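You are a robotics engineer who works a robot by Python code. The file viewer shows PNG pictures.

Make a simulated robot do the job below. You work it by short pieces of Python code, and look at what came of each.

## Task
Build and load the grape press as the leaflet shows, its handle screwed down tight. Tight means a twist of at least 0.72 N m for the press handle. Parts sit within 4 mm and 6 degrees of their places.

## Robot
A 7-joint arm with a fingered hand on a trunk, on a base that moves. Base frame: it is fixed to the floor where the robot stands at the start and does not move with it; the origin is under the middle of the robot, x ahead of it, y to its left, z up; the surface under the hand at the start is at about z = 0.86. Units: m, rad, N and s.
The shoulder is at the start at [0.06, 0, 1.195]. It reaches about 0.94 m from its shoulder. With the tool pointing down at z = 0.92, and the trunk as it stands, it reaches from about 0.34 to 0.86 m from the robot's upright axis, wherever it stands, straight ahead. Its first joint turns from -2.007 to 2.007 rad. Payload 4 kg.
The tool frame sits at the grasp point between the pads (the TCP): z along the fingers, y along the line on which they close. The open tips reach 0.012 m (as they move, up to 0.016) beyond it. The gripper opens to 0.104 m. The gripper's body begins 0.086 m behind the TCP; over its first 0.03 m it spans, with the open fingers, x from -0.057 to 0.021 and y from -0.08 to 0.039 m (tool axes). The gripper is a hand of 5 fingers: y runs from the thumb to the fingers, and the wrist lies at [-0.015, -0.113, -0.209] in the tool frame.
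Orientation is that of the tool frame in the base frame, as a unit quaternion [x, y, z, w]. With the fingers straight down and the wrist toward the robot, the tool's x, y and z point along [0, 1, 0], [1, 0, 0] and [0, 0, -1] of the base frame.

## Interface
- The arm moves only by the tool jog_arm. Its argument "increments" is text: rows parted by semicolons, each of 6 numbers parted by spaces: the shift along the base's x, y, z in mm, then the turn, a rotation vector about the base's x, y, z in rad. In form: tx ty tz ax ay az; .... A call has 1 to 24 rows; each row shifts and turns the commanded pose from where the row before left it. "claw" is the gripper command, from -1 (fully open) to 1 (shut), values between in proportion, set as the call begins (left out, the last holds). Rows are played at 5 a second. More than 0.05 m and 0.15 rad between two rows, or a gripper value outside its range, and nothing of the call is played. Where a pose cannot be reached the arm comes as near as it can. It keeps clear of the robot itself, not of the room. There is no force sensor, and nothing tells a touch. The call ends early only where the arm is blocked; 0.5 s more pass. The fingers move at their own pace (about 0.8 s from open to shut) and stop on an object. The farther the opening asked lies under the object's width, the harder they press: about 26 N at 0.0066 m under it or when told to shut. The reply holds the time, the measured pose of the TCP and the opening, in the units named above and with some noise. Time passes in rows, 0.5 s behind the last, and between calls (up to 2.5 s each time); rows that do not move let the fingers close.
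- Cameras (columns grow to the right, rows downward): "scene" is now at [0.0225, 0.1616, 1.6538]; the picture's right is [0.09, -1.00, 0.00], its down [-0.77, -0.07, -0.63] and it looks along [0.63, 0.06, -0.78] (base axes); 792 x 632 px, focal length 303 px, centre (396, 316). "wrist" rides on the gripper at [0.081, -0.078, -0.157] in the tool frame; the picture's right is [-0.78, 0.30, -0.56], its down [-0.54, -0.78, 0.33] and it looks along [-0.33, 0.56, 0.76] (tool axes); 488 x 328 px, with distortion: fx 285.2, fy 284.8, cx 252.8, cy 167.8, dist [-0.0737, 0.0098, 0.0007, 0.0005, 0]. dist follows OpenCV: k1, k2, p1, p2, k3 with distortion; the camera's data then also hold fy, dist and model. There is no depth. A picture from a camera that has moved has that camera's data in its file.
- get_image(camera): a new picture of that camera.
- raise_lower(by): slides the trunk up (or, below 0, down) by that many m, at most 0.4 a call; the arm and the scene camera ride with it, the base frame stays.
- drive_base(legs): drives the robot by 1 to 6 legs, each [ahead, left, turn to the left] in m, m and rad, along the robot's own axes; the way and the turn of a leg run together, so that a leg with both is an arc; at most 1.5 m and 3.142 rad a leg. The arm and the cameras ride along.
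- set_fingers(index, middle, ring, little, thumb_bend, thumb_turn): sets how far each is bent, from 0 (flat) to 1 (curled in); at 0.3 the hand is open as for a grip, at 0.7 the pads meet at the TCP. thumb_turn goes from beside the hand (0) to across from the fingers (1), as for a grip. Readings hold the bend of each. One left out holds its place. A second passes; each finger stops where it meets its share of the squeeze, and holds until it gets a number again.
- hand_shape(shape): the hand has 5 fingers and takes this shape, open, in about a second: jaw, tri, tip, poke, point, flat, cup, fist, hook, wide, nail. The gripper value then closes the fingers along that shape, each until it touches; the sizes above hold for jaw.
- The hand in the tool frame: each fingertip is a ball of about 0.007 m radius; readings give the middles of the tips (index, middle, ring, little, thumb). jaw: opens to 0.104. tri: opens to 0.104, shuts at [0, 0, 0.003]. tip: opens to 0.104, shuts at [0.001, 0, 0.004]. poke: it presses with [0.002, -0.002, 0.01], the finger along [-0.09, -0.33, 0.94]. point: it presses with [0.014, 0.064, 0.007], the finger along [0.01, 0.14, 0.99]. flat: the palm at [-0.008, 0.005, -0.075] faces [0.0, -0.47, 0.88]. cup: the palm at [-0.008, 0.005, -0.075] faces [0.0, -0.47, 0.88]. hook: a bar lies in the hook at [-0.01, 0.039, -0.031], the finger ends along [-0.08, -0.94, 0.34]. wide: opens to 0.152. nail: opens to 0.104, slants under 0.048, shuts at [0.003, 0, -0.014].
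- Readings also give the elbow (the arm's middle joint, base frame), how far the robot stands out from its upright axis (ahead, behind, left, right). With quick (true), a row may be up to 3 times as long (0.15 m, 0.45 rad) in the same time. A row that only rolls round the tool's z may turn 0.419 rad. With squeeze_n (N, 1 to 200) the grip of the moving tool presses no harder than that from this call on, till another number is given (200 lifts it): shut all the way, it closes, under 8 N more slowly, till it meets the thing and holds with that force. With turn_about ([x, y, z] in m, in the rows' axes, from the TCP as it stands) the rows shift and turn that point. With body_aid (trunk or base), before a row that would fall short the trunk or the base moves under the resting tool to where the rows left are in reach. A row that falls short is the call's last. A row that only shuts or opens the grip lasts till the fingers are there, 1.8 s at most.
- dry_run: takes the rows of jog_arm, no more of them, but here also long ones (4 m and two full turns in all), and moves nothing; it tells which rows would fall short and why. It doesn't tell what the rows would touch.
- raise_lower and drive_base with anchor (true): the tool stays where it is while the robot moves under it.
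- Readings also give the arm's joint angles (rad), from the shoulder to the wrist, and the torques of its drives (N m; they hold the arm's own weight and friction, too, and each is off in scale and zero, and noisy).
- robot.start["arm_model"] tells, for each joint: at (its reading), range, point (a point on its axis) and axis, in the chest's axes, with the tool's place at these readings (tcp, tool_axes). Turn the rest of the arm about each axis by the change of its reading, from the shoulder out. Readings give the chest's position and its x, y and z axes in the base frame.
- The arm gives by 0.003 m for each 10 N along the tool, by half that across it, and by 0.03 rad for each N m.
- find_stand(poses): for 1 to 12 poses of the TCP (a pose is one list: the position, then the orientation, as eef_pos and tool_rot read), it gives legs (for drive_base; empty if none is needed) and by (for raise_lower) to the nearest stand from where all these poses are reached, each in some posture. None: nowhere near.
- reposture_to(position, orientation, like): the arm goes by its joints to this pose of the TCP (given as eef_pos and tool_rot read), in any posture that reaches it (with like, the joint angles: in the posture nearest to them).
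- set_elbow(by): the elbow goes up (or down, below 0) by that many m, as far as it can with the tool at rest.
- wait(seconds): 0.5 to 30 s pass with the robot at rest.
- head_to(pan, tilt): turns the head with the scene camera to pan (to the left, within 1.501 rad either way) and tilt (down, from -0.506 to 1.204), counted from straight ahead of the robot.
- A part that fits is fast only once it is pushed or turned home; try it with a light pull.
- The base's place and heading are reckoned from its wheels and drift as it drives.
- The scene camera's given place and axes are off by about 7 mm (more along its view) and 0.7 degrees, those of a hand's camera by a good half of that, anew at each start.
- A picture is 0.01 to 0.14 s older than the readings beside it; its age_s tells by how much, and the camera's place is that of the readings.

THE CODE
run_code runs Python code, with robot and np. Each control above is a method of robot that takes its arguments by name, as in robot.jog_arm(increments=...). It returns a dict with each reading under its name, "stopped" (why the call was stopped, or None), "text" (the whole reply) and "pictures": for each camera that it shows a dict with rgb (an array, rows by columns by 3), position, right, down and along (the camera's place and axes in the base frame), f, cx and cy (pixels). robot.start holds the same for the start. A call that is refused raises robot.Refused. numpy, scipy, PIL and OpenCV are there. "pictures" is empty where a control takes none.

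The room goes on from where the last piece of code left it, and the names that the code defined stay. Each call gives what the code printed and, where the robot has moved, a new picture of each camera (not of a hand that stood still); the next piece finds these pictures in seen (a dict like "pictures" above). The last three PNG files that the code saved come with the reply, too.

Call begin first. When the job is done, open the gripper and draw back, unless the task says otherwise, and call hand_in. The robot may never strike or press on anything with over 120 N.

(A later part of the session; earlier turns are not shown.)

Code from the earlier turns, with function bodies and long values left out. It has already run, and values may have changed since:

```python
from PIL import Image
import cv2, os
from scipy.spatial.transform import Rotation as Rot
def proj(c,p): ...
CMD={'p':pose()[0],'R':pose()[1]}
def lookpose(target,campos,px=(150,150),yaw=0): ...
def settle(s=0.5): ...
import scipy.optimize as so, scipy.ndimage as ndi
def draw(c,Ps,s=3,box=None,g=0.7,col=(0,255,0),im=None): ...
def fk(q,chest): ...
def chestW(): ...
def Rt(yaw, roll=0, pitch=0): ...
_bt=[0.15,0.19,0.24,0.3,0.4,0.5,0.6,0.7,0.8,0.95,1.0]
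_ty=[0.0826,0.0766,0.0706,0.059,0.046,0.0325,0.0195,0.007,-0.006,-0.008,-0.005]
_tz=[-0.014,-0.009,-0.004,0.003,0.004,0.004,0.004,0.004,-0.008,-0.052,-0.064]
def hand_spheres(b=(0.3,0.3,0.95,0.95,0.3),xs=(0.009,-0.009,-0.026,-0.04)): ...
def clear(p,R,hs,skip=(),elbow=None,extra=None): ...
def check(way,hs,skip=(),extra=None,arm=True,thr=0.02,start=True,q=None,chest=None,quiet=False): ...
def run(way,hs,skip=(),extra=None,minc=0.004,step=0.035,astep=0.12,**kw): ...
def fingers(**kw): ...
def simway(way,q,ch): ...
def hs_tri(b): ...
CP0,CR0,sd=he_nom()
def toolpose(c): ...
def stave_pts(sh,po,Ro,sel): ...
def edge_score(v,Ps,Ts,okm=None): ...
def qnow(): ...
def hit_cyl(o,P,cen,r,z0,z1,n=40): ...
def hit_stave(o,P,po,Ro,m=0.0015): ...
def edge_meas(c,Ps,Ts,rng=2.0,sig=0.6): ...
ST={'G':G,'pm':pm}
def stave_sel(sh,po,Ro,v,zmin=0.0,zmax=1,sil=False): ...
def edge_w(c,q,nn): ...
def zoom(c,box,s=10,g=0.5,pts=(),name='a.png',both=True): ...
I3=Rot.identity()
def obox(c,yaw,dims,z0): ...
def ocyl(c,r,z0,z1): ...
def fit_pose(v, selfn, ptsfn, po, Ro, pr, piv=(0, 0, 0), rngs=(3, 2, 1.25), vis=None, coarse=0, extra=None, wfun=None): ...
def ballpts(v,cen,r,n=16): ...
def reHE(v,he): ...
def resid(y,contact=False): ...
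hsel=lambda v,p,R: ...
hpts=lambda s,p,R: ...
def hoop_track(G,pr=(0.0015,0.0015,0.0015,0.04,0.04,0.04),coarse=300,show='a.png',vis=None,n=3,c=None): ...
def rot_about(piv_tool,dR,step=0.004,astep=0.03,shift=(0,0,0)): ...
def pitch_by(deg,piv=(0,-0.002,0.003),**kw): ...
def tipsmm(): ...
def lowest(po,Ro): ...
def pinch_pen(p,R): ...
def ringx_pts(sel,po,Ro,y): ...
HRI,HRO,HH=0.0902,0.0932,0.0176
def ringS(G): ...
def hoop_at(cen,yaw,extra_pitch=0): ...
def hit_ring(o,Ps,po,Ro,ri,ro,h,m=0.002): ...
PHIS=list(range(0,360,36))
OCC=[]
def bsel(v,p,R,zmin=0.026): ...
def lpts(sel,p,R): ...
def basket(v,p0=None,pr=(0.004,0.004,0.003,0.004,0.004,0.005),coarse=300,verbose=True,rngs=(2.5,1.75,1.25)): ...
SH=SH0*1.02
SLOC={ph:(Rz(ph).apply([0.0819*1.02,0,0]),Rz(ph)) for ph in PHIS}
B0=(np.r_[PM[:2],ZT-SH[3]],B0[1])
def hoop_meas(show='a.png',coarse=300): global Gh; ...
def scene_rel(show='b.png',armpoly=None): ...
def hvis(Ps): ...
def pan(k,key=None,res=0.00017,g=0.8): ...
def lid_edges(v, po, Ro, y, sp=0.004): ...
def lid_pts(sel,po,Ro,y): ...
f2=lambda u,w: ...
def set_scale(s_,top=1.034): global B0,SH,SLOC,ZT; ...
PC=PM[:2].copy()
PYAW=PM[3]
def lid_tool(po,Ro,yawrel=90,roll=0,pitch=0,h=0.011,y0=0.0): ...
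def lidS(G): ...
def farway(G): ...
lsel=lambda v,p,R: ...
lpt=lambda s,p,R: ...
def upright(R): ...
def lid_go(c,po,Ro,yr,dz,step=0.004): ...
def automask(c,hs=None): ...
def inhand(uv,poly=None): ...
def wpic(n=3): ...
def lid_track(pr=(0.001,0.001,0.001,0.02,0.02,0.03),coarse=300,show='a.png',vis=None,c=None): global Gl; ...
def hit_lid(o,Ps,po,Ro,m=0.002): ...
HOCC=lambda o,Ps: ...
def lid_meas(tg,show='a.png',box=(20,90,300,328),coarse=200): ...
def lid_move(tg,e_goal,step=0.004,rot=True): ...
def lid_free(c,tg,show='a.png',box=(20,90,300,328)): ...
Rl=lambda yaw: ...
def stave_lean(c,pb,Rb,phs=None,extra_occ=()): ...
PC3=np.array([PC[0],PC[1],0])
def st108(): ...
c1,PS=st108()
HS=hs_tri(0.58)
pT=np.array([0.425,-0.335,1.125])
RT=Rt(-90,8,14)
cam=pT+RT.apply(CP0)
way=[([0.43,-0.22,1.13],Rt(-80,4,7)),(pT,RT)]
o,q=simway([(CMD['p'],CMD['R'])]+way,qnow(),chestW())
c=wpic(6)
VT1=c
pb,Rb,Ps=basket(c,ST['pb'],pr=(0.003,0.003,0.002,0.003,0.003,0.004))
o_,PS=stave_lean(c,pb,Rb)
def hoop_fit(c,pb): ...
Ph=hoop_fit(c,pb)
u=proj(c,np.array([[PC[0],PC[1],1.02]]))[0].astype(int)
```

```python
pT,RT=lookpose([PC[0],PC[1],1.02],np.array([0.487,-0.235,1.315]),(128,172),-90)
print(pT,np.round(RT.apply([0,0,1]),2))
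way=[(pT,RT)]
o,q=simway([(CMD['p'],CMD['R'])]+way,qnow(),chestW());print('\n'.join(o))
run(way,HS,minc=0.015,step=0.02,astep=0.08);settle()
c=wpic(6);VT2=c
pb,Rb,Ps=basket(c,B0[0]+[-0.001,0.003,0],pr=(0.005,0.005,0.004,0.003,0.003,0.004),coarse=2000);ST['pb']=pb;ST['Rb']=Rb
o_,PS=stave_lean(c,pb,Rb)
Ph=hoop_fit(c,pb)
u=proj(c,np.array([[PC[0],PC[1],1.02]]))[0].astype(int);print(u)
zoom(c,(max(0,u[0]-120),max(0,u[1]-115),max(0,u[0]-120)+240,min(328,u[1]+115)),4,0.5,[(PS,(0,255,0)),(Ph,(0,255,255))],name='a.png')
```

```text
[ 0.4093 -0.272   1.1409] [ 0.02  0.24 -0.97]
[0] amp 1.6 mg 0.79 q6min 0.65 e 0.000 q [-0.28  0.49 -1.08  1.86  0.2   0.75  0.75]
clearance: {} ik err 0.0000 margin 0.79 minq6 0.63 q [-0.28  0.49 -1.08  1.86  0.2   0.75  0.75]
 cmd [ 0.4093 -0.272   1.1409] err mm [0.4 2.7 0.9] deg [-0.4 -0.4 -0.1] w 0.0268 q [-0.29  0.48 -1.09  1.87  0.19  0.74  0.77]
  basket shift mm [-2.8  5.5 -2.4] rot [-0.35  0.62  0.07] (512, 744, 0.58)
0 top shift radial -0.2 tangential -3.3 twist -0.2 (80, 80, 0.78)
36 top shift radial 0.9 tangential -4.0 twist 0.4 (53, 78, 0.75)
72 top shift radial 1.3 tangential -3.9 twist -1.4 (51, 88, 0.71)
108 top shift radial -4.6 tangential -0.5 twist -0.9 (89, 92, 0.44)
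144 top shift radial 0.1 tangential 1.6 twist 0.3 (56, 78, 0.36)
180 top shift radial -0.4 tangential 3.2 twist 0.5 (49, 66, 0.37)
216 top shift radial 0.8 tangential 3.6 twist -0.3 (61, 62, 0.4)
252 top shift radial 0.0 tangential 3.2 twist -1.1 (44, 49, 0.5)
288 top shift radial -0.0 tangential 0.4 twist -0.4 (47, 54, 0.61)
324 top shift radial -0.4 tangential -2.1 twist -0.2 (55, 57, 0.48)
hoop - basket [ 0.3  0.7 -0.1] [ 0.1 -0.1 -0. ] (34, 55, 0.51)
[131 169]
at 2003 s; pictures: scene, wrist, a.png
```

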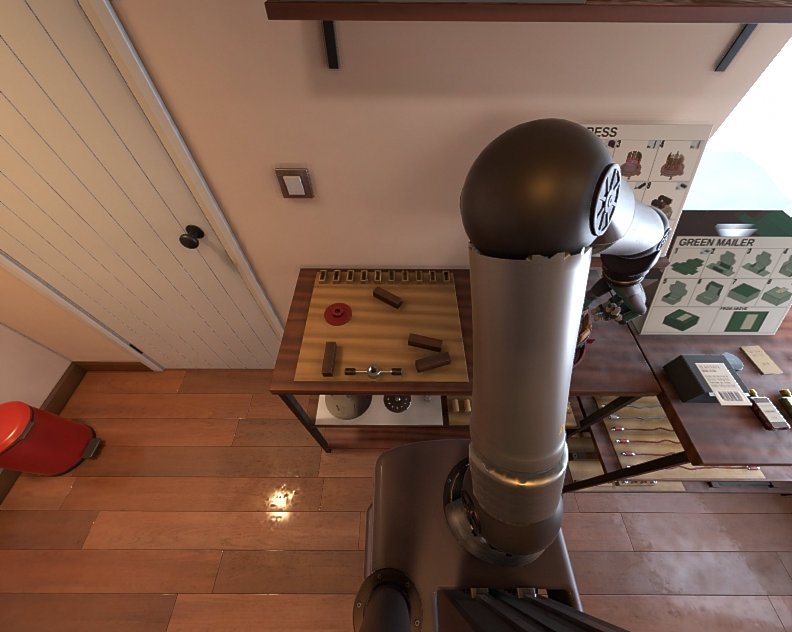

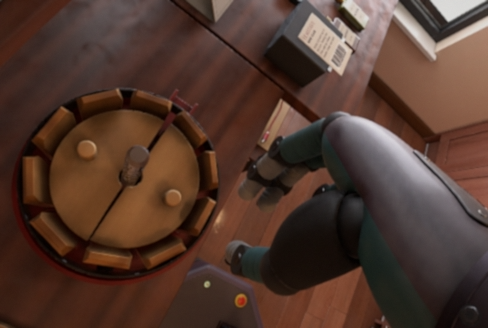

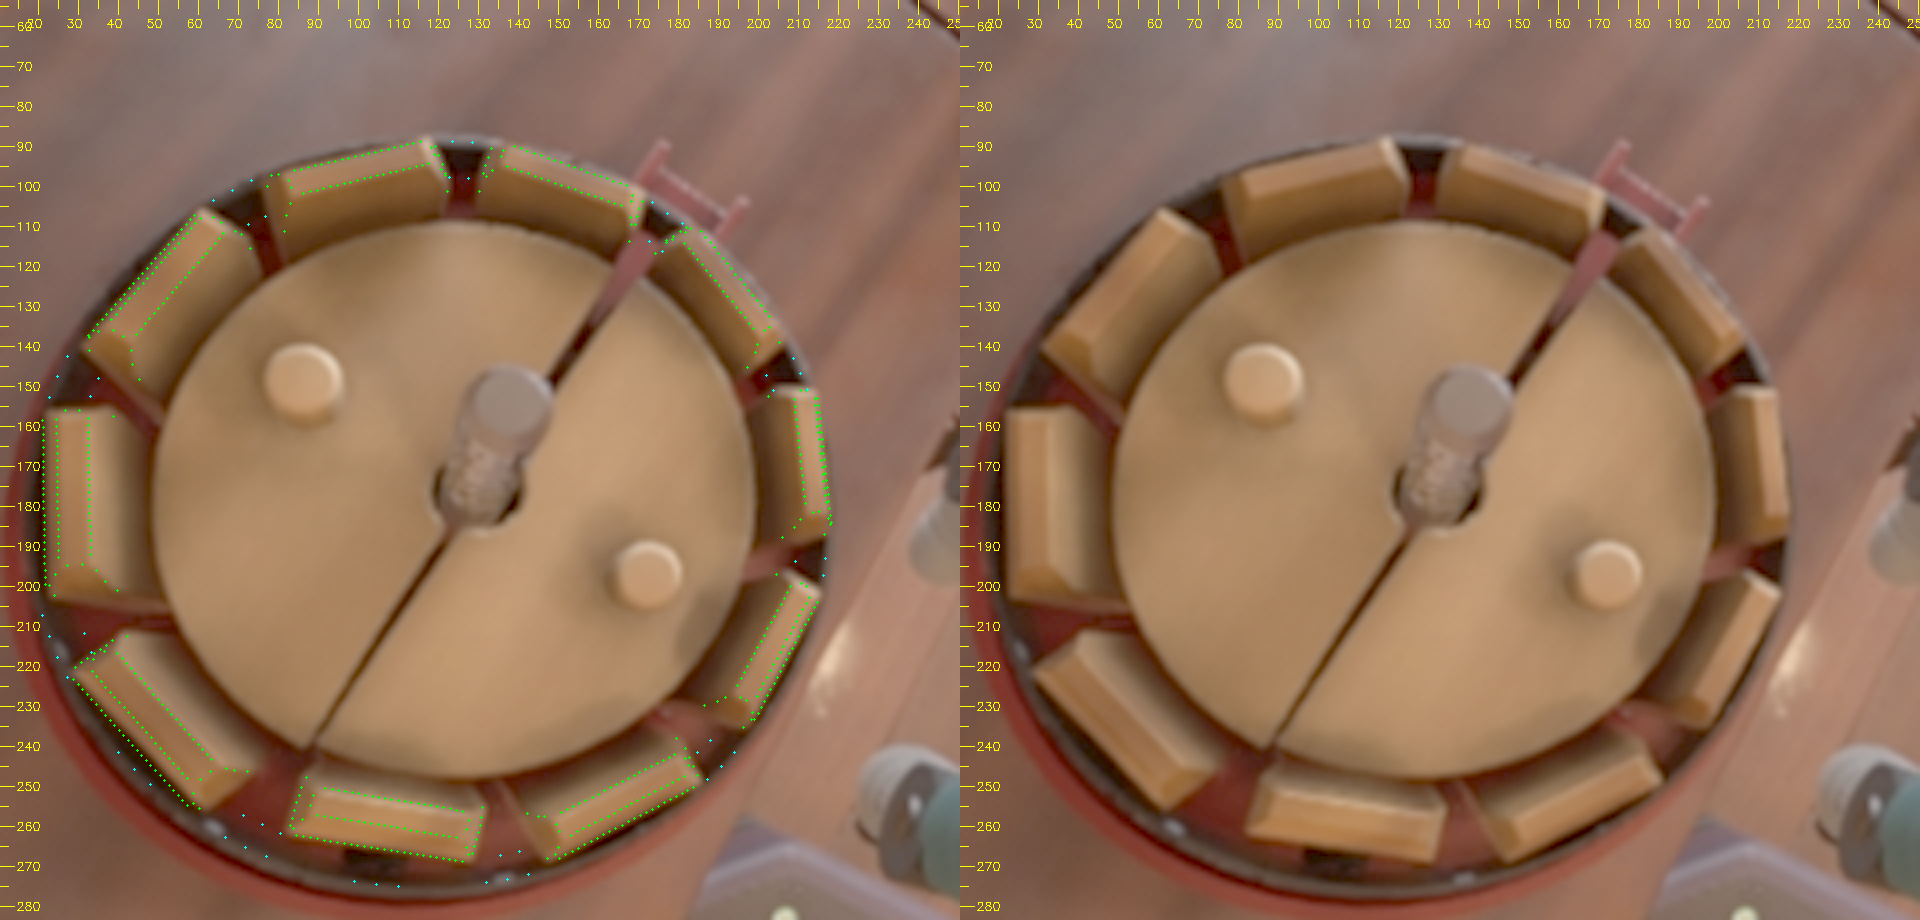

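```python
def basket_lean(c,p0,lean0=None,extra_occ=(),verbose=True,pr=(0.002,0.002,0.002,0.004,0.004,0.004),zmin=0.088):
    o=c['position'];pr=np.array(pr);x=np.r_[np.zeros(6),np.zeros(10) if lean0 is None else lean0]
    def poses(x):
        Rb=Rot.from_rotvec(x[3:6])*B0[1];pb=p0+[0,0,0.1]+x[:3]-Rb.apply([0,0,0.1]);out=[]
        for i,ph in enumerate(PHIS):
            R=Rb*SLOC[ph][1];Rl_=R*Rot.from_rotvec([0,x[6+i]/0.117,0]);out.append((pb+Rb.apply(SLOC[ph][0])+R.apply([0,0,0.006])-Rl_.apply([0,0,0.006]),Rl_))
        return out
    def sel(P):
        S=[]
        for i,(p,R) in enumerate(P):
            s=stave_sel(SH,p,R,c,zmin)
            if len(s)==0: S.append(np.zeros((0,6)));continue
            Ps=stave_pts(SH,p,R,s)[0];ok=~hit_cyl(o,Ps,p0[:2],0.0705,0.95,1.012)&~hit_cyl(o,Ps,p0[:2],0.010,1.0,1.11)&~inhand(proj(c,Ps))
            uv=proj(c,Ps);ok&=(uv[:,0]>4)&(uv[:,0]<484)&(uv[:,1]>4)&(uv[:,1]<324)
            for j,(p2,R2) in enumerate(P):
                if j!=i: ok&=~hit_stave(o,Ps,p2,R2)
            for f in list(OCC)+list(extra_occ): ok&=~f(o,Ps)
            S.append(np.hstack(stave_pts(SH,np.zeros(3),I3,s[ok])) if ok.any() else np.zeros((0,6)))
        return S
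    def pts(S,P):
        L=[lpts(s,p,R) for s,(p,R) in zip(S,P) if len(s)];return np.vstack([l[0] for l in L]),np.vstack([l[1] for l in L])
    S=sel(poses(x));grid=np.arange(-0.007,0.0071,0.0005)
    def sc1(x,i):
        if len(S[i])<4: return 0
        return edge_score(c,*lpts(S[i],*poses(x)[i]))
    # coarse: grid over xy shift, each stave takes its best lean
    P=poses(x);bestv=-1e9
    for dx in np.arange(-0.004,0.0041,0.001):
        for dy in np.arange(-0.004,0.0041,0.001):
            for dz in (-0.002,0,0.002):
                tot=-0.5*((dx/pr[0])**2+(dy/pr[1])**2+(dz/pr[2])**2);ls=[]
                for i,(p,R) in enumerate(P):
                    if len(S[i])<4: ls.append(0);continue
                    Q,T_=lpts(S[i],p,R);ur=R.apply([1,0,0]);hz=(S[i][:,2:3]-0.006)/0.117
                    v=[edge_score(c,Q+[dx,dy,dz]+hz*ur*g,T_) for g in grid[::2]];k=int(np.argmax(v));tot+=v[k];ls.append(grid[::2][k])
                if tot>bestv: bestv=tot;xb=np.r_[dx,dy,dz,0,0,0,np.array(ls)+x[6:]]
    x=xb
    for rng in (2,1.5,1.25):
        P=poses(x);S=sel(P);Ps,Ts=pts(S,P);q,nn,ok,w=edge_meas(c,Ps,Ts,rng);w=np.clip(edge_w(c,q,nn)/20,0,1)[ok]
        def res(y):
            e=((proj(c,pts(S,poses(y))[0])-q)*nn).sum(1)[ok]/0.5
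            return np.r_[w*e/np.sqrt(np.sqrt(1+e*e/4)),y[:6]/pr,y[6:]/0.004]
        x=so.least_squares(res,x,x_scale=0.001).x
    Ps=pts(S,poses(x))[0];e=((proj(c,Ps)-q)*nn).sum(1)[ok];pb=p0+x[:3]
    if verbose: print('  basket',np.round((pb-B0[0])*1000,1),np.round(np.degrees(x[3:6]),2),'lean',{ph:(round(float(l)*1000,1) if len(s)>6 else None) for ph,l,s in zip(PHIS,x[6:],S)},int(ok.sum()),len(ok),round(float(np.sqrt((w*w*e*e).sum()/(w*w).sum())),2))
    return pb,Rot.from_rotvec(x[3:6])*B0[1],x[6:],Ps
import time as _t;t_=_t.time()
p00=B0[0]+[-0.0015,0.0025,-0.001]
for v in (VT1,VT2):
    pb,Rb,ln,Ps=basket_lean(v,p00)
print(_t.time()-t_)
settle(30);c=wpic(6);VT3=c
pb,Rb,ln,Ps=basket_lean(c,p00)
Ph=hoop_fit(c,pb)
zoom(c,(10,55,250,285),4,0.5,[(Ps,(0,255,0)),(Ph,(0,255,255))],name='a.png')
```

```text
basket [-0.5  3.9 -3. ] [ 0.09  0.63 -0.08] lean {0: -2.0, 36: 0.9, 72: 2.9, 108: None, 144: None, 180: 2.2, 216: 1.6, 252: -1.0, 288: -2.3, 324: -2.9} 539 634 0.38
  basket [-1.2  2.8 -0.6] [0.29 0.58 0.02] lean {0: -2.8, 36: 1.2, 72: 3.4, 108: -1.5, 144: 2.8, 180: 0.7, 216: -0.1, 252: -2.7, 288: -3.8, 324: -4.0} 549 740 0.39
16.431166172027588
  basket [-1.1  2.9 -0.4] [0.31 0.6  0.04] lean {0: -2.9, 36: 1.2, 72: 3.3, 108: -1.6, 144: 2.7, 180: 0.7, 216: -0.1, 252: -2.7, 288: -3.8, 324: -4.0} 551 740 0.4
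hoop - basket [-1.4  5.4  1.2] [-0.   0.1 -0. ] (54, 78, 0.54)
at 2033 s; pictures: scene, wrist, a.png
```

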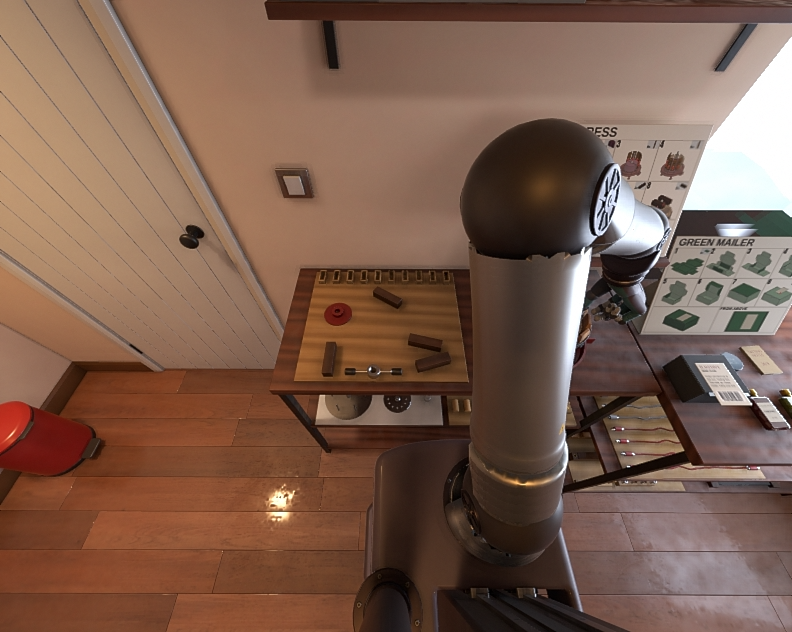

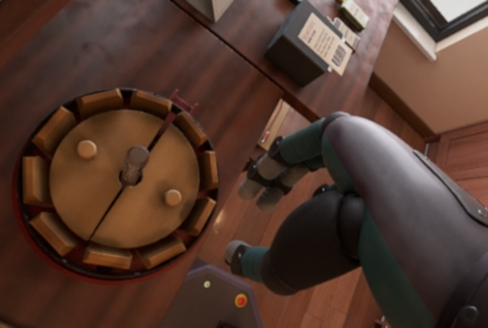

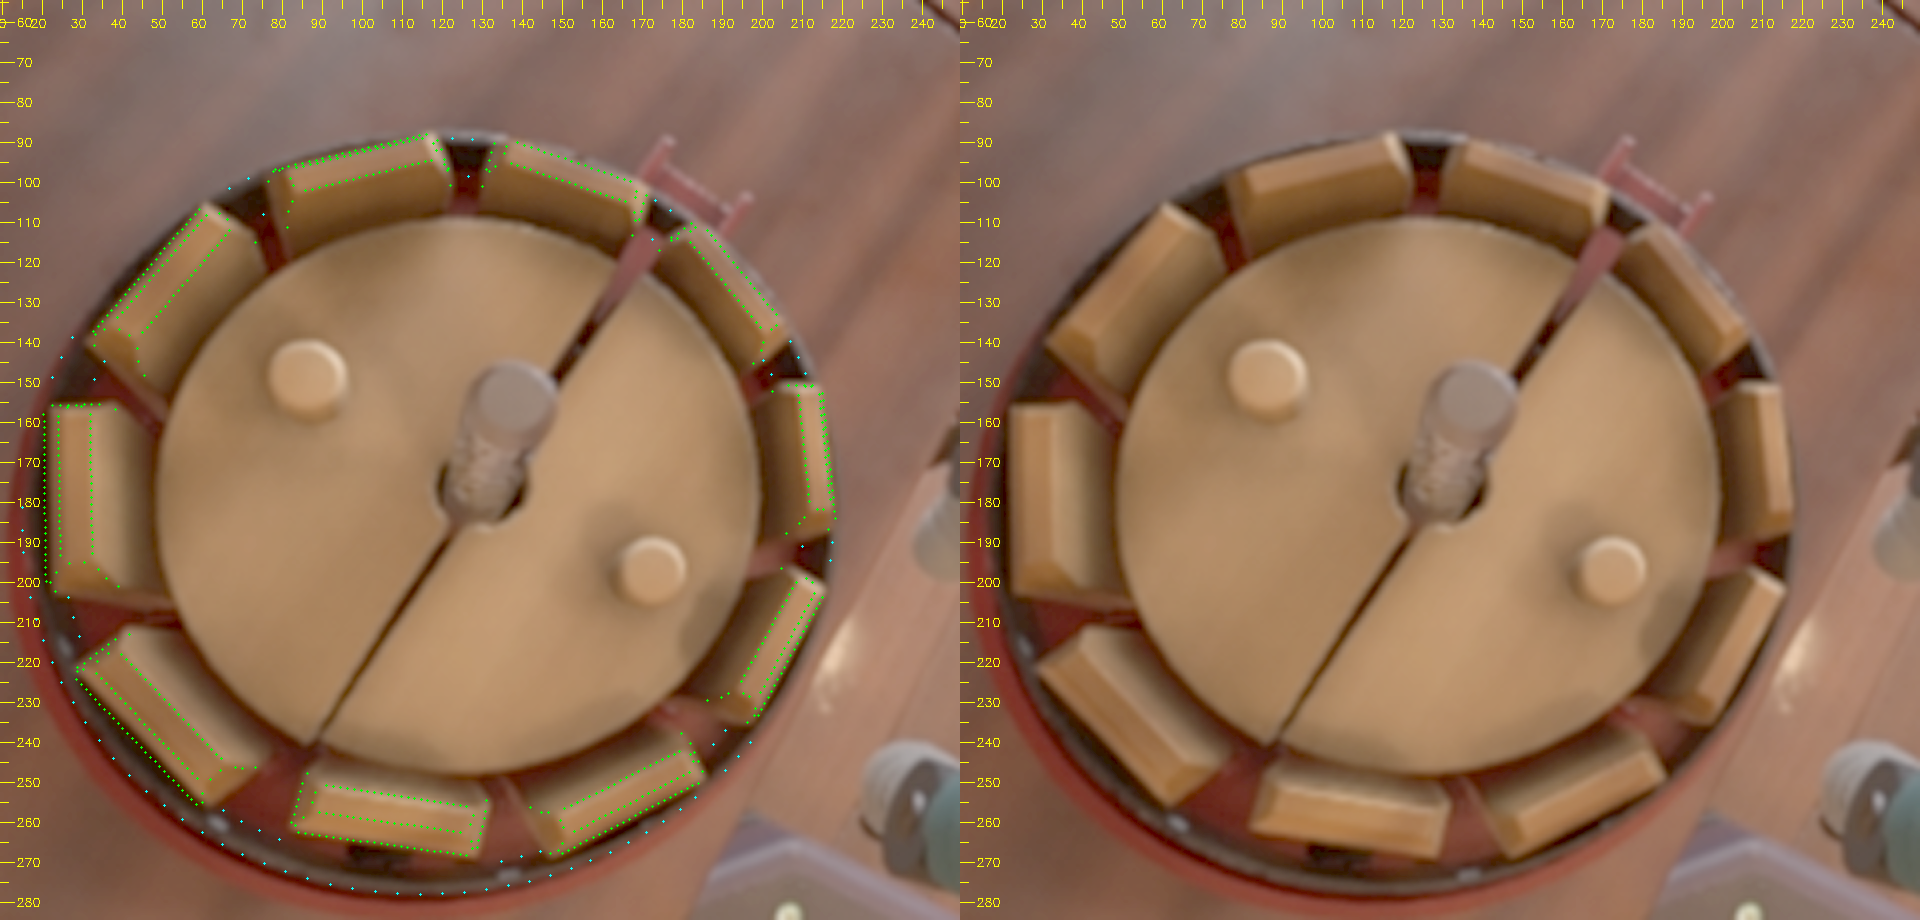

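```python
def ortho_at(c,cen,z,half=0.11,s=4.2,g=0.45):
    n=int(2*half*1000*s);a=(np.arange(n)+0.5)/s/1000-half
    X,Y=np.meshgrid(-a,-a,indexing='ij')   # up = +x, left = +y
    P_=np.c_[cen[0]+X.ravel(),cen[1]+Y.ravel(),np.full(n*n,z)];uv=proj(c,P_).astype(np.float32).reshape(n,n,2)
    im=cv2.remap(np.asarray(c['rgb'],np.float32),uv[...,0],uv[...,1],cv2.INTER_CUBIC);im=(255*np.clip(im/255,0,1)**g).astype(np.uint8)
    return im,(lambda x,y:(int(round((half-y)*1000*s*8)),int(round((half-x)*1000*s*8))))
def dots(im,f,cx,cy,r,col,n=72):
    for a in np.linspace(0,2*np.pi,n,endpoint=False): cv2.circle(im,f(cx+r*np.cos(a),cy+r*np.sin(a)),10,col,-1,cv2.LINE_AA,3)
ims=[]
for v in (VT3,VT1):
    pbv=pb if v is VT3 else B0[0]+[-0.0005,0.0039,-0.003]
    im,f=ortho_at(v,pbv,pbv[2]+0.1013);dots(im,f,0,0,0.0902,(0,255,255));dots(im,f,0,0,0.095,(255,255,0));dots(im,f,0,0,0.1,(0,255,0));dots(im,f,0,0,0.008,(255,0,0),12);dots(im,f,0,0,0.0693,(255,0,0));ims.append(im)
Image.fromarray(np.hstack(ims)).save('a.png')
```

```text
at 2033 s; pictures: a.png
```

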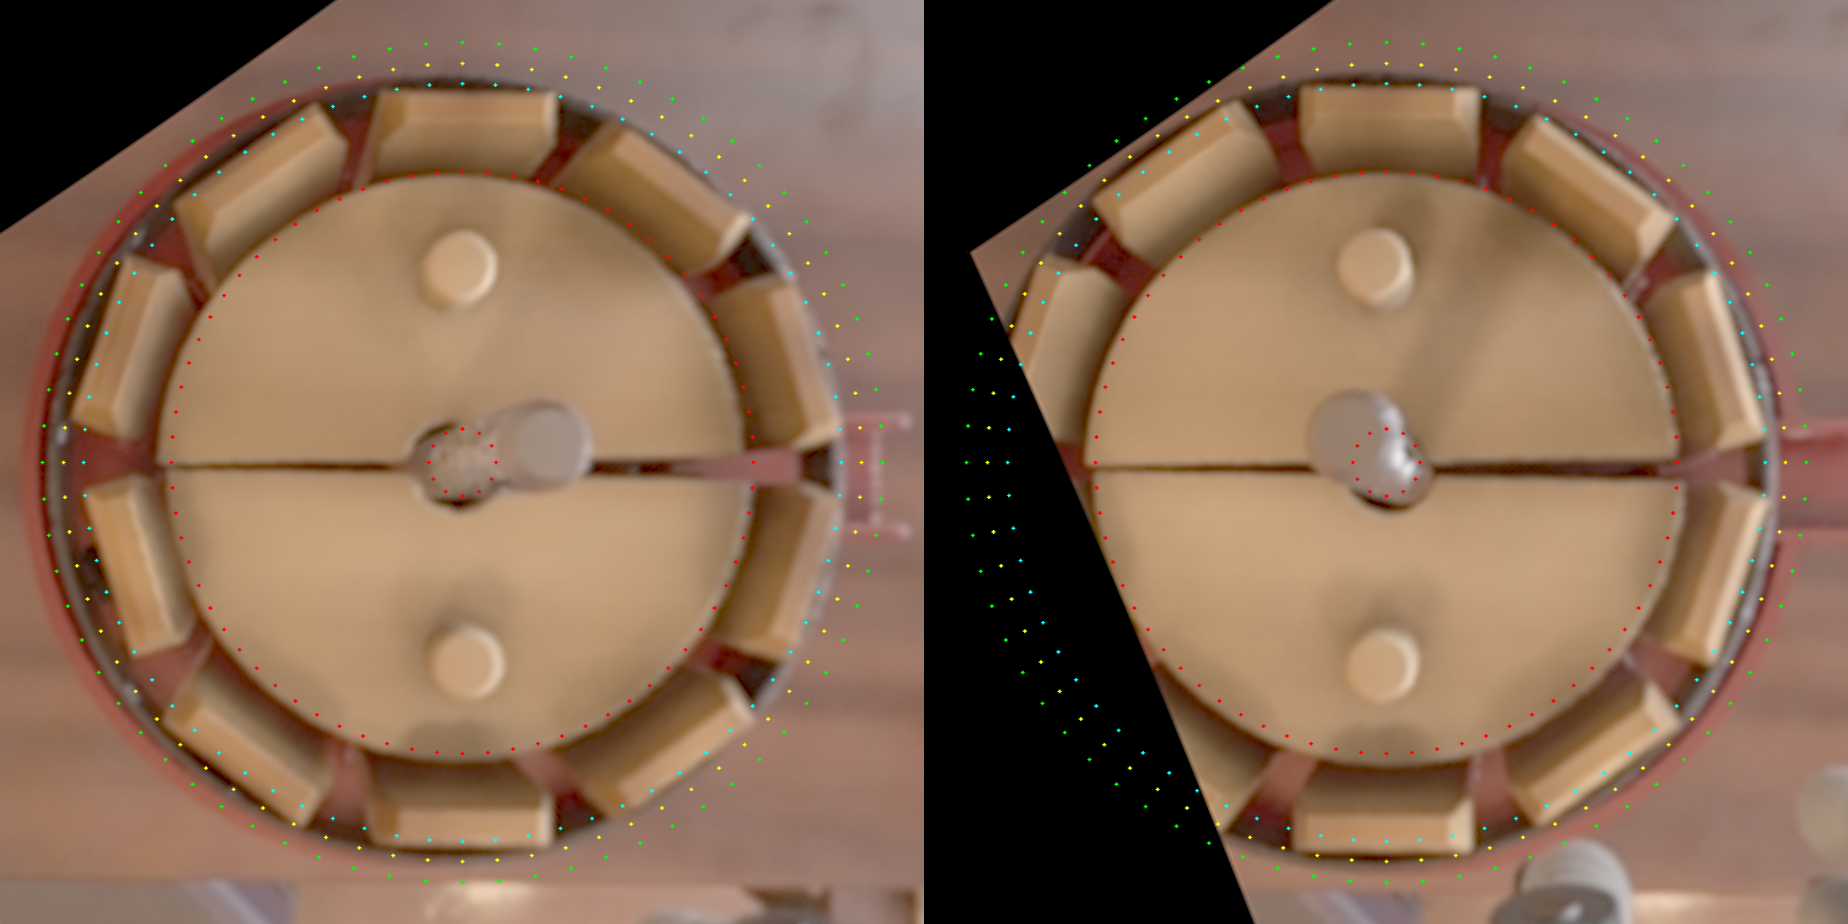

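```python
print(_bt,_ty,_tz)
HSf=hand_spheres((1.0,1.0,1.0,1.0,0.45),xs=(0.009,-0.009,-0.025,-0.036))
TH=np.array([0,-np.interp(0.45,_bt,_ty),np.interp(0.45,_bt,_tz)-0.001]);print(TH)
def uang(a): a=np.radians(a)+PYAW;return np.array([np.cos(a),np.sin(a),0])
def thumb_pose(ang,r,z,pitch=-60,roll=0,dyaw=0):
    R=Rt(ang+np.degrees(PYAW)-180+dyaw,roll,pitch);return PC3+uang(ang)*r+[0,0,z]-R.apply(TH),R
for ang in (90,126):
  for pitch in (-45,-60):
    for roll in (0,):
        p,R=thumb_pose(ang,0.0995,0.986,pitch,roll)
        print(ang,pitch,roll,np.round(p,3),{k:(round(v[0]*1000),str(v[1])) for k,v in clear(p,R,HSf).items() if v[0]<0.03})
        p1,_=thumb_pose(ang,0.15,1.0,pitch,roll)
        way=[(CMD['p'],CMD['R']),([0.43,-0.12,1.12],Rt(-75,0,0)),(p1+[0.02,0.02,0.05],Rt(ang-180,0,pitch*0.6)),(p1,R),(p,R)]
        o,q=simway(way,qnow(),chestW());print('\n'.join(o))
```

```text
[0.15, 0.19, 0.24, 0.3, 0.4, 0.5, 0.6, 0.7, 0.8, 0.95, 1.0] [0.0826, 0.0766, 0.0706, 0.059, 0.046, 0.0325, 0.0195, 0.007, -0.006, -0.008, -0.005] [-0.014, -0.009, -0.004, 0.003, 0.004, 0.004, 0.004, 0.004, -0.008, -0.052, -0.064]
[ 0.     -0.0393  0.003 ]
90 -45 0 [ 0.493 -0.205  1.016] {'mash': (22, 'thumb'), 'hoop': (3, 'thumb'), 'st72': (5, 'thumb'), 'st108': (5, 'middle'), 'lidF': (25, 'thumb'), 'lidN': (25, 'thumb')}
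[0] amp 1.5 mg 0.53 q6min 0.58 e 0.000 q [-1.06  0.59 -1.36  2.12  0.    0.58  1.14]
[1] amp 1.2 mg 0.56 q6min 0.58 e 0.000 q [-0.98  1.28 -1.29  1.77  0.08  0.8   1.59]
[2] amp 0.6 mg 0.87 q6min 0.79 e 0.000 q [-1.05  1.66 -1.26  1.76  0.07  0.82  1.83]
[3] amp 1.0 mg 0.88 q6min 0.70 e 0.000 q [-0.94  1.7  -1.25  1.77  0.08  0.7   1.84]
90 -60 0 [ 0.493 -0.196  1.021] {'mash': (22, 'thumb'), 'hoop': (3, 'thumb'), 'st72': (5, 'thumb'), 'st108': (5, 'thumb'), 'lidF': (26, 'thumb'), 'lidN': (25, 'thumb')}
[0] amp 1.5 mg 0.53 q6min 0.58 e 0.000 q [-1.06  0.59 -1.36  2.12  0.    0.58  1.14]
[1] amp 1.2 mg 0.55 q6min 0.58 e 0.000 q [-1.04  1.42 -1.33  1.75  0.05  0.86  1.67]
[2] amp 0.6 mg 0.84 q6min 0.87 e 0.000 q [-1.1   1.86 -1.29  1.68  0.01  0.99  1.95]
[3] amp 0.9 mg 0.79 q6min 0.88 e 0.000 q [-1.01  1.92 -1.28  1.68  0.02  0.88  1.98]
126 -45 0 [ 0.45  -0.218  1.016] {'mash': (23, 'thumb'), 'hoop': (3, 'thumb'), 'st108': (5, 'thumb'), 'st144': (5, 'middle'), 'lidN': (25, 'thumb')}
[0] amp 1.5 mg 0.53 q6min 0.58 e 0.000 q [-1.06  0.59 -1.36  2.12  0.    0.58  1.14]
[1] amp 1.0 mg 0.25 q6min -0.24 e 0.000 q [-1.09  1.09 -1.31  2.4   0.03 -0.24  1.25]
[2] amp 1.1 mg 0.22 q6min -0.34 e 0.000 q [-1.26  1.78 -1.07  2.41  0.55 -0.29  1.49]
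[3] amp 1.7 mg 0.26 q6min -0.39 e 0.000 q [-1.05  1.83 -1.11  2.3   0.52 -0.39  1.5 ]
126 -60 0 [ 0.445 -0.211  1.021] {'mash': (23, 'thumb'), 'hoop': (3, 'thumb'), 'st108': (5, 'thumb'), 'st144': (5, 'thumb'), 'lidN': (25, 'thumb')}
[0] amp 1.5 mg 0.53 q6min 0.58 e 0.000 q [-1.06  0.59 -1.36  2.12  0.    0.58  1.14]
[1] amp 1.0 mg 0.21 q6min -0.24 e 0.000 q [-1.23  1.36 -1.32  2.44  0.14 -0.24  1.41]
[2] amp 2.0 mg 0.20 q6min -0.25 e 0.000 q [-1.68  2.25 -0.94  2.33  0.7   0.12  1.74]
[3] amp 1.8 mg 0.32 q6min 0.01 e 0.000 q [-1.46  2.33 -1.02  2.23  0.72  0.01  1.75]
at 2033 s; pictures: none, as the robot has not moved
```

```python
r=fingers(index=1.0,middle=1.0,ring=1.0,little=1.0,thumb_bend=0.45,thumb_turn=1.0)
r=fingers(thumb_bend=0.45)
TH=np.array(r['fingertips'][4]);print(TH)
p,R=thumb_pose(126,0.0995,0.986,-55,0,-32)
print({k:(round(v[0]*1000),str(v[1])) for k,v in clear(p,R,HSf).items() if v[0]<0.03})
p1=p+uang(100)*0.04+[0,0,-0.004]
way=[([0.43,-0.12,1.13],Rt(-80,0,0)),(p1+[0.01,0.03,0.06],Rt(-86,0,-35)),(p1,R)]
o,q=simway([(CMD['p'],CMD['R'])]+way+[(p,R)],qnow(),chestW());print('\n'.join(o));print('elbow',fk(q,chestW())[2][3])
check(way,HSf,thr=0.06)
```

```text
bend [0.73, 0.74, 1.0, 1.0, 0.48, 1.0] w 0.0296 tips [[6.1, 2.8, -0.5], [-10.2, 2.6, -5.3], [-25.4, -9.0, -61.7], [-36.3, -8.8, -66.5], [0.5, -41.1, 2.8]]
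bend [0.79, 0.82, 1.0, 1.0, 0.49, 0.99] w 0.0194 tips [[4.9, -12.3, -10.6], [-9.3, -14.1, -20.4], [-25.4, -9.0, -61.7], [-36.3, -8.8, -66.5], [-0.8, -43.8, 3.1]]
[-0.0008 -0.0438  0.0031]
{'mash': (20, 'thumb'), 'hoop': (-1, 'thumb'), 'st108': (4, 'thumb'), 'st144': (3, 'thumb'), 'lidN': (21, 'thumb')}
[0] amp 1.7 mg 0.57 q6min 0.66 e 0.000 q [-1.07  0.61 -1.39  2.08  0.01  0.67  1.2 ]
[1] amp 0.6 mg 0.54 q6min 0.56 e 0.000 q [-1.16  1.38 -1.32  2.07  0.05  0.59  1.66]
[2] amp 0.7 mg 0.59 q6min 0.59 e 0.000 q [-1.21  1.87 -1.19  1.97  0.11  0.69  1.96]
[3] amp 1.2 mg 0.69 q6min 0.59 e 0.000 q [-1.1   1.9  -1.22  1.96  0.1   0.59  1.95]
elbow [0.2107 0.2974 1.113 ]
clearance: {'hoop': (33, 'thumb', 2), 'st108': (36, 'thumb', 2), 'st144': (42, 'thumb', 2), 'pan': (43, 'thumb', 2), 'mash': (57, 'thumb', 2), 'lidN': (58, 'thumb', 2), 'lidF': (59, 'thumb', 2)} ik err 0.0000 margin 0.54 minq6 0.56 q [-1.22  1.9  -1.2   1.97  0.15  0.7   1.92]
at 2035 s; pictures: scene, wrist
```

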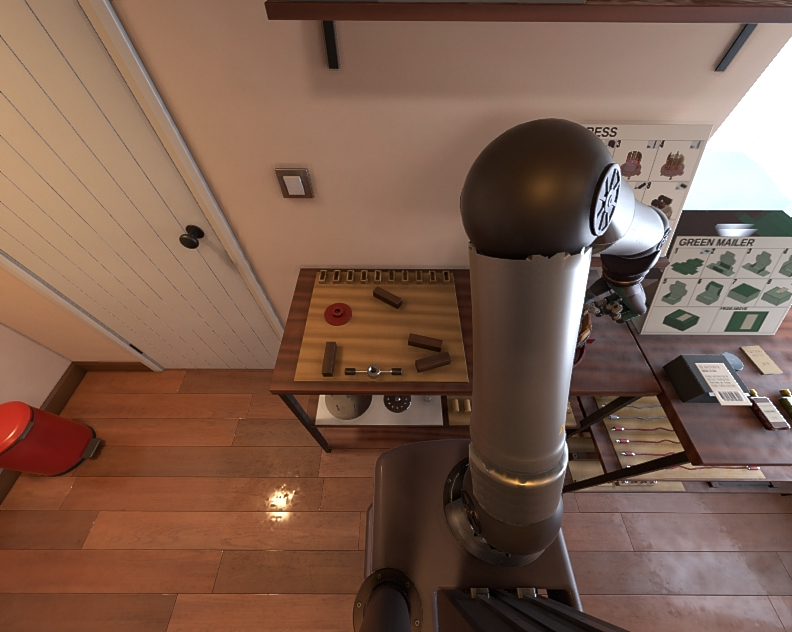

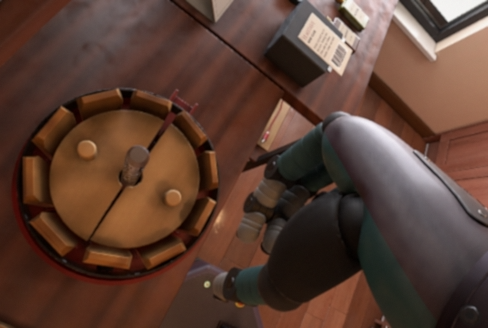

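```python
for i in range(3):
    r=settle(1.5);print(r['bend'],np.round(np.array(r['fingertips'])*1000,1).tolist())
```

```text
[0.82, 0.89, 1.0, 1.0, 0.42, 1.0] [[4.0, -15.0, -17.2], [-10.0, -20.8, -34.0], [-25.4, -9.0, -61.7], [-36.3, -8.8, -66.5], [0.4, -40.9, 3.3]]
[0.85, 0.92, 1.0, 1.0, 0.41, 1.0] [[3.9, -17.6, -24.9], [-9.5, -19.5, -41.5], [-25.4, -9.0, -61.7], [-36.3, -8.8, -66.5], [3.2, -41.1, 2.8]]
[0.88, 0.95, 1.0, 1.0, 0.41, 1.0] [[3.8, -17.6, -33.3], [-10.2, -15.0, -49.2], [-25.4, -9.0, -61.7], [-36.3, -8.8, -66.5], [3.2, -41.1, 2.8]]
at 2040 s; pictures: scene, wrist
```

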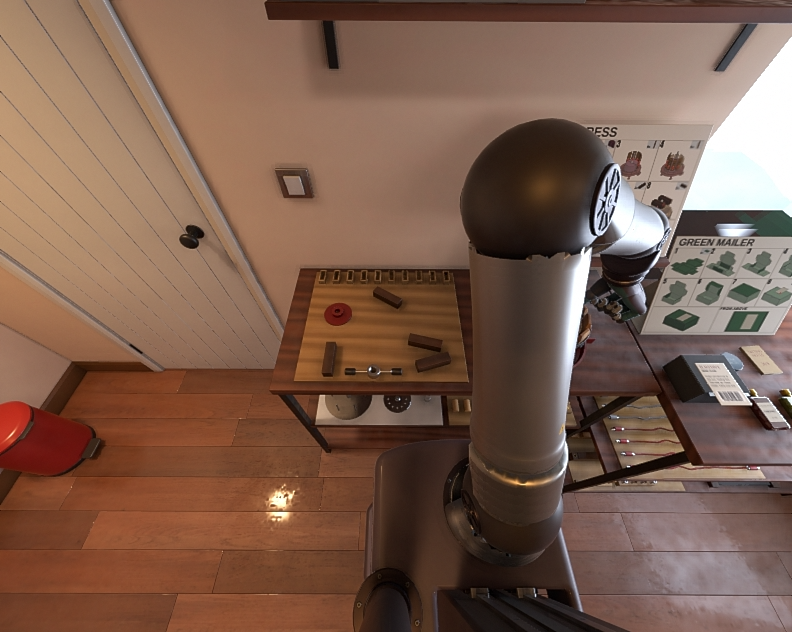

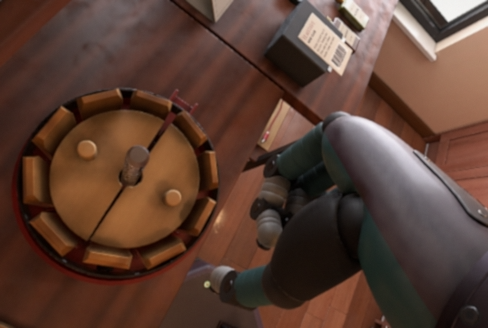

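```python
r=settle(6);print(r['bend'],np.round(np.array(r['fingertips'])*1000,1).tolist())
r=fingers(thumb_bend=0.46);r=settle(3);print(r['bend'],np.round(np.array(r['fingertips'])*1000,1).tolist())
TH=np.array(r['fingertips'][4])
p,R=thumb_pose(126,0.0995,0.986,-55,0,-32);p1=p+uang(100)*0.04+[0,0,-0.004]
way=[([0.43,-0.12,1.13],Rt(-80,0,0)),(p1+[0.01,0.03,0.06],Rt(-86,0,-35)),(p1,R)]
run(way,HSf,minc=0.015,step=0.02,astep=0.07);r=settle();print(r['bend'],np.round(np.array(r['fingertips'])*1000,1).tolist())
c=wpic(6)
pb,Rb,Ps=basket(c,B0[0],pr=(0.003,0.003,0.002,0.003,0.003,0.004))
Image.fromarray(draw(c,Ps,3,None,g=0.5)).save('a.png')
```

```text
[0.99, 1.0, 1.0, 1.0, 0.34, 1.0] [[4.5, -6.5, -56.2], [-10.5, -7.2, -57.4], [-25.4, -9.0, -61.7], [-36.3, -8.8, -66.5], [0.7, -50.4, 3.3]]
bend [1.0, 1.0, 1.0, 1.0, 0.34, 1.0] w 0.0625 tips [[5.4, -4.2, -56.8], [-10.5, -7.2, -57.4], [-25.4, -9.0, -61.7], [-36.3, -8.8, -66.5], [0.1, -54.0, 2.3]]
[1.0, 1.0, 1.0, 1.0, 0.33, 1.0] [[5.4, -4.2, -56.8], [-10.5, -7.2, -57.4], [-25.4, -9.0, -61.7], [-36.3, -8.8, -66.5], [-0.5, -52.8, 1.8]]
clearance: {} ik err 0.0000 margin 0.54 minq6 0.56 q [-1.2   1.89 -1.21  1.98  0.15  0.67  1.91]
 cmd [ 0.4306 -0.1866  1.0263] err mm [-1.   2.2  3.2] deg [-0.1 -0.1  0.2] w 0.0614 q [-1.16  1.75 -1.15  2.   -0.13  0.66  2.12]
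[1.0, 1.0, 1.0, 1.0, 0.35, 1.0] [[5.4, -4.2, -56.8], [-10.5, -7.2, -57.4], [-25.4, -9.0, -61.7], [-36.3, -8.8, -66.5], [-1.4, -54.5, 2.6]]
  basket shift mm [-0.2  0.5  0.4] rot [ 0.38  0.08 -0.66] (437, 587, 0.57)
at 2056 s; pictures: scene, wrist, a.png
```

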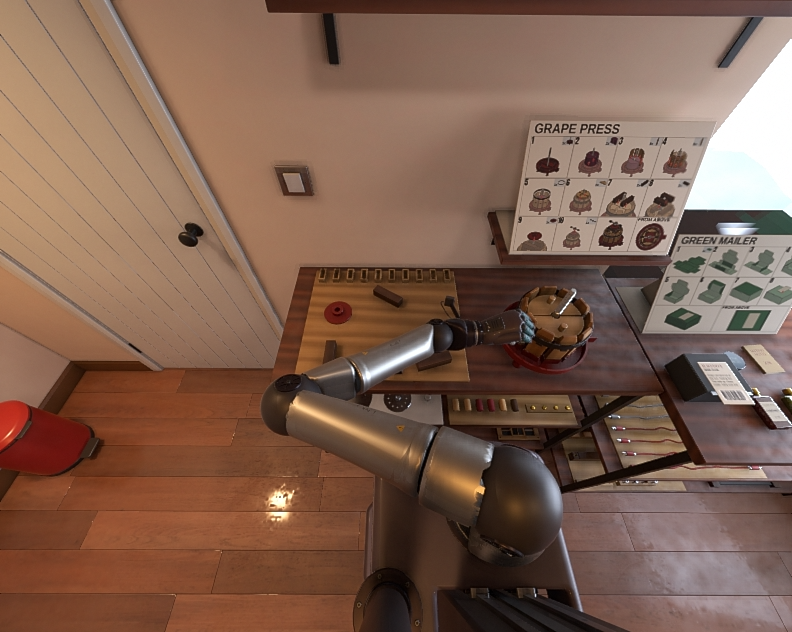

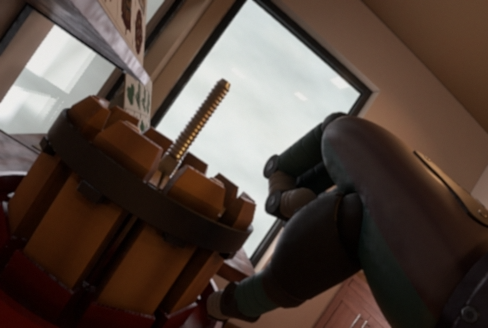

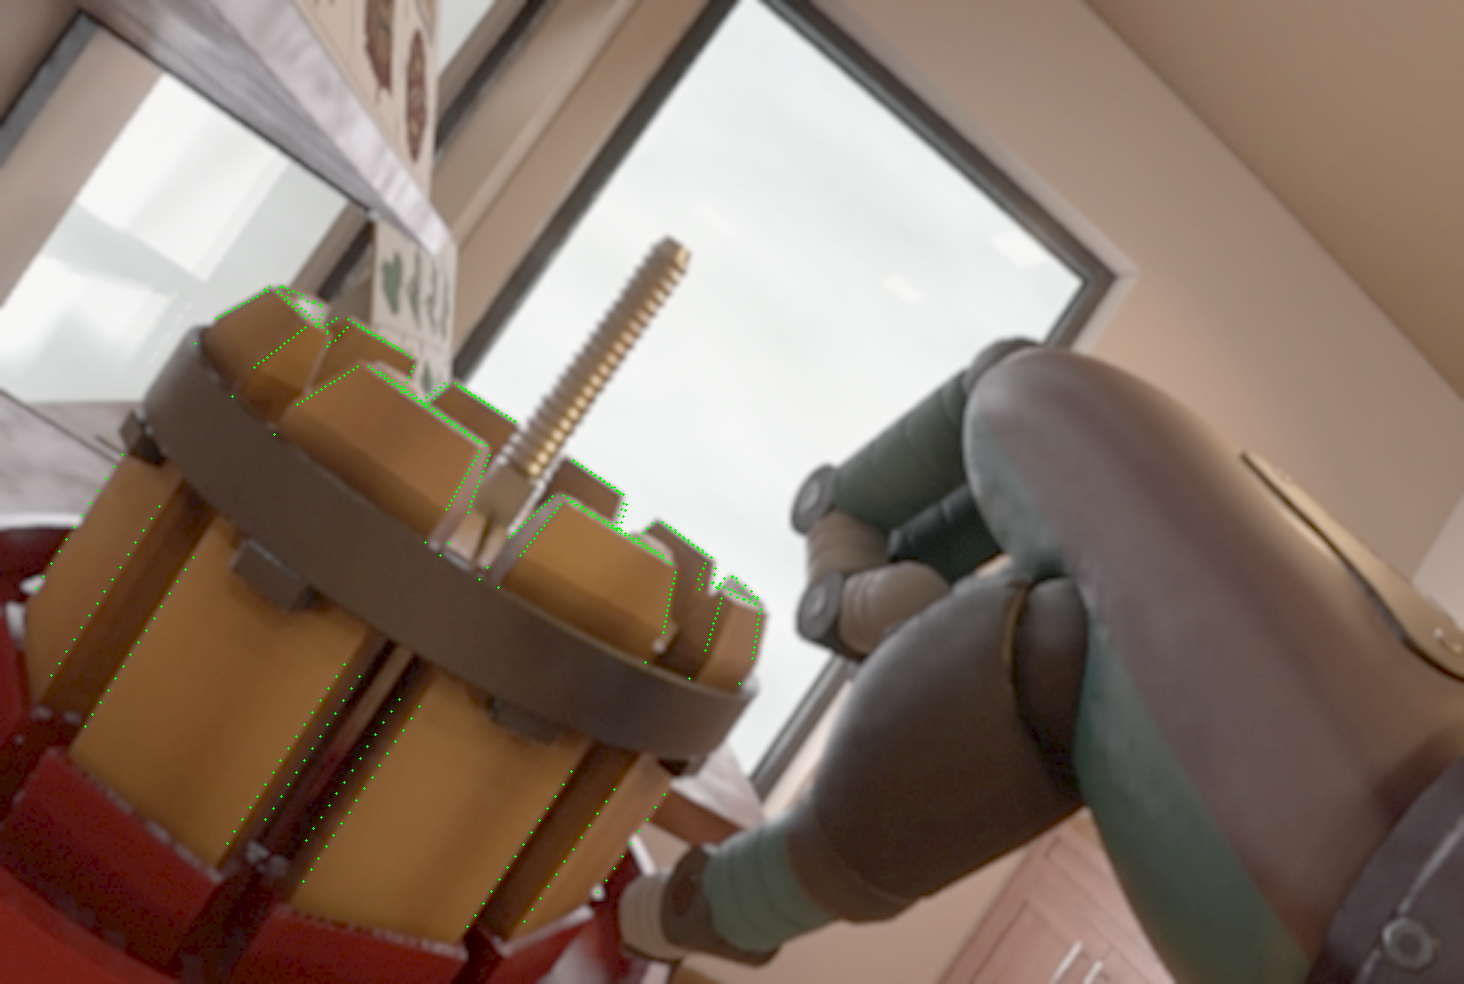

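```python
TH=np.mean([settle()['fingertips'][4] for i in range(4)],0);print(TH)
HSf=hand_spheres((1.0,1.0,1.0,1.0,0.34),xs=(0.005,-0.01,-0.025,-0.036))
p,R=thumb_pose(126,0.0995,0.979,-68,0,-28);p1=p+uang(98)*0.022
o,q=simway([(CMD['p'],CMD['R']),(p1,R),(p,R)],qnow(),chestW());print('\n'.join(o))
check([(p1,R),(p,R)],HSf,thr=0.06)
run([(p1,R)],HSf,minc=0.008,step=0.006,astep=0.04);settle()
def thumb_meas(show=True,box=(40,130,290,328)):
    c=wpic(5);pb,Rb,Ps=basket(c,ST['pb'],pr=(0.003,0.003,0.002,0.003,0.003,0.004),coarse=150);ST['pb']=pb
    pt,Rt_=toolpose(c);b=pt+Rt_.apply(TH)-pb;print('  thumb r %.1f ang %.1f z %.1f'%(np.hypot(*b[:2])*1000,np.degrees(np.arctan2(b[1],b[0])-PYAW),(b[2]+B0[0][2])*1000))
    if show: zoom(c,box,3.9,0.45,[(Ps,(0,255,0)),(ballpts(c,pt+Rt_.apply(TH)) if False else (pt+Rt_.apply(TH))[None],(255,0,0))],name='a.png')
    return c,b
ST['pb']=pb
c,b=thumb_meas()
```

```text
[-0.0013 -0.0536  0.0023]
[0] amp 0.7 mg 0.68 q6min 0.68 e 0.000 q [-1.21  1.99 -1.14  1.94 -0.14  0.73  2.25]
[1] amp 1.1 mg 0.69 q6min 0.68 e 0.000 q [-1.16  2.02 -1.16  1.94 -0.14  0.68  2.26]
clearance: {'st108': (4, 'thumb', 1), 'st144': (6, 'thumb', 1), 'hoop': (9, 'thumb', 1), 'mash': (22, 'thumb', 1), 'lidN': (28, 'thumb', 1), 'pan': (35, 'thumb', 0), 'lidF': (46, 'index', 1), 'st72': (53, 'index', 1), 'b2': (54, 'wrist', 0), 'st180': (57, 'thumb', 1)} ik err 0.0000 margin 0.60 minq6 0.66 q [-1.2   2.1  -1.2   1.94  0.04  0.68  2.11]
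clearance: {} ik err 0.0000 margin 0.66 minq6 0.66 q [-1.24  2.05 -1.17  1.94 -0.02  0.73  2.15]
 cmd [ 0.4357 -0.1931  1.0295] err mm [-0.1  2.   1.6] deg [-0.3 -0.   0.3] w 0.0635 q [-1.13  1.82 -1.04  1.95 -0.47  0.78  2.52]
  basket shift mm [-1.5  2.3  1.4] rot [-0.37 -0.14 -0.72] (291, 389, 0.56)
  thumb r 119.6 ang 120.3 z 979.4
at 2061 s; pictures: scene, wrist, a.png
```

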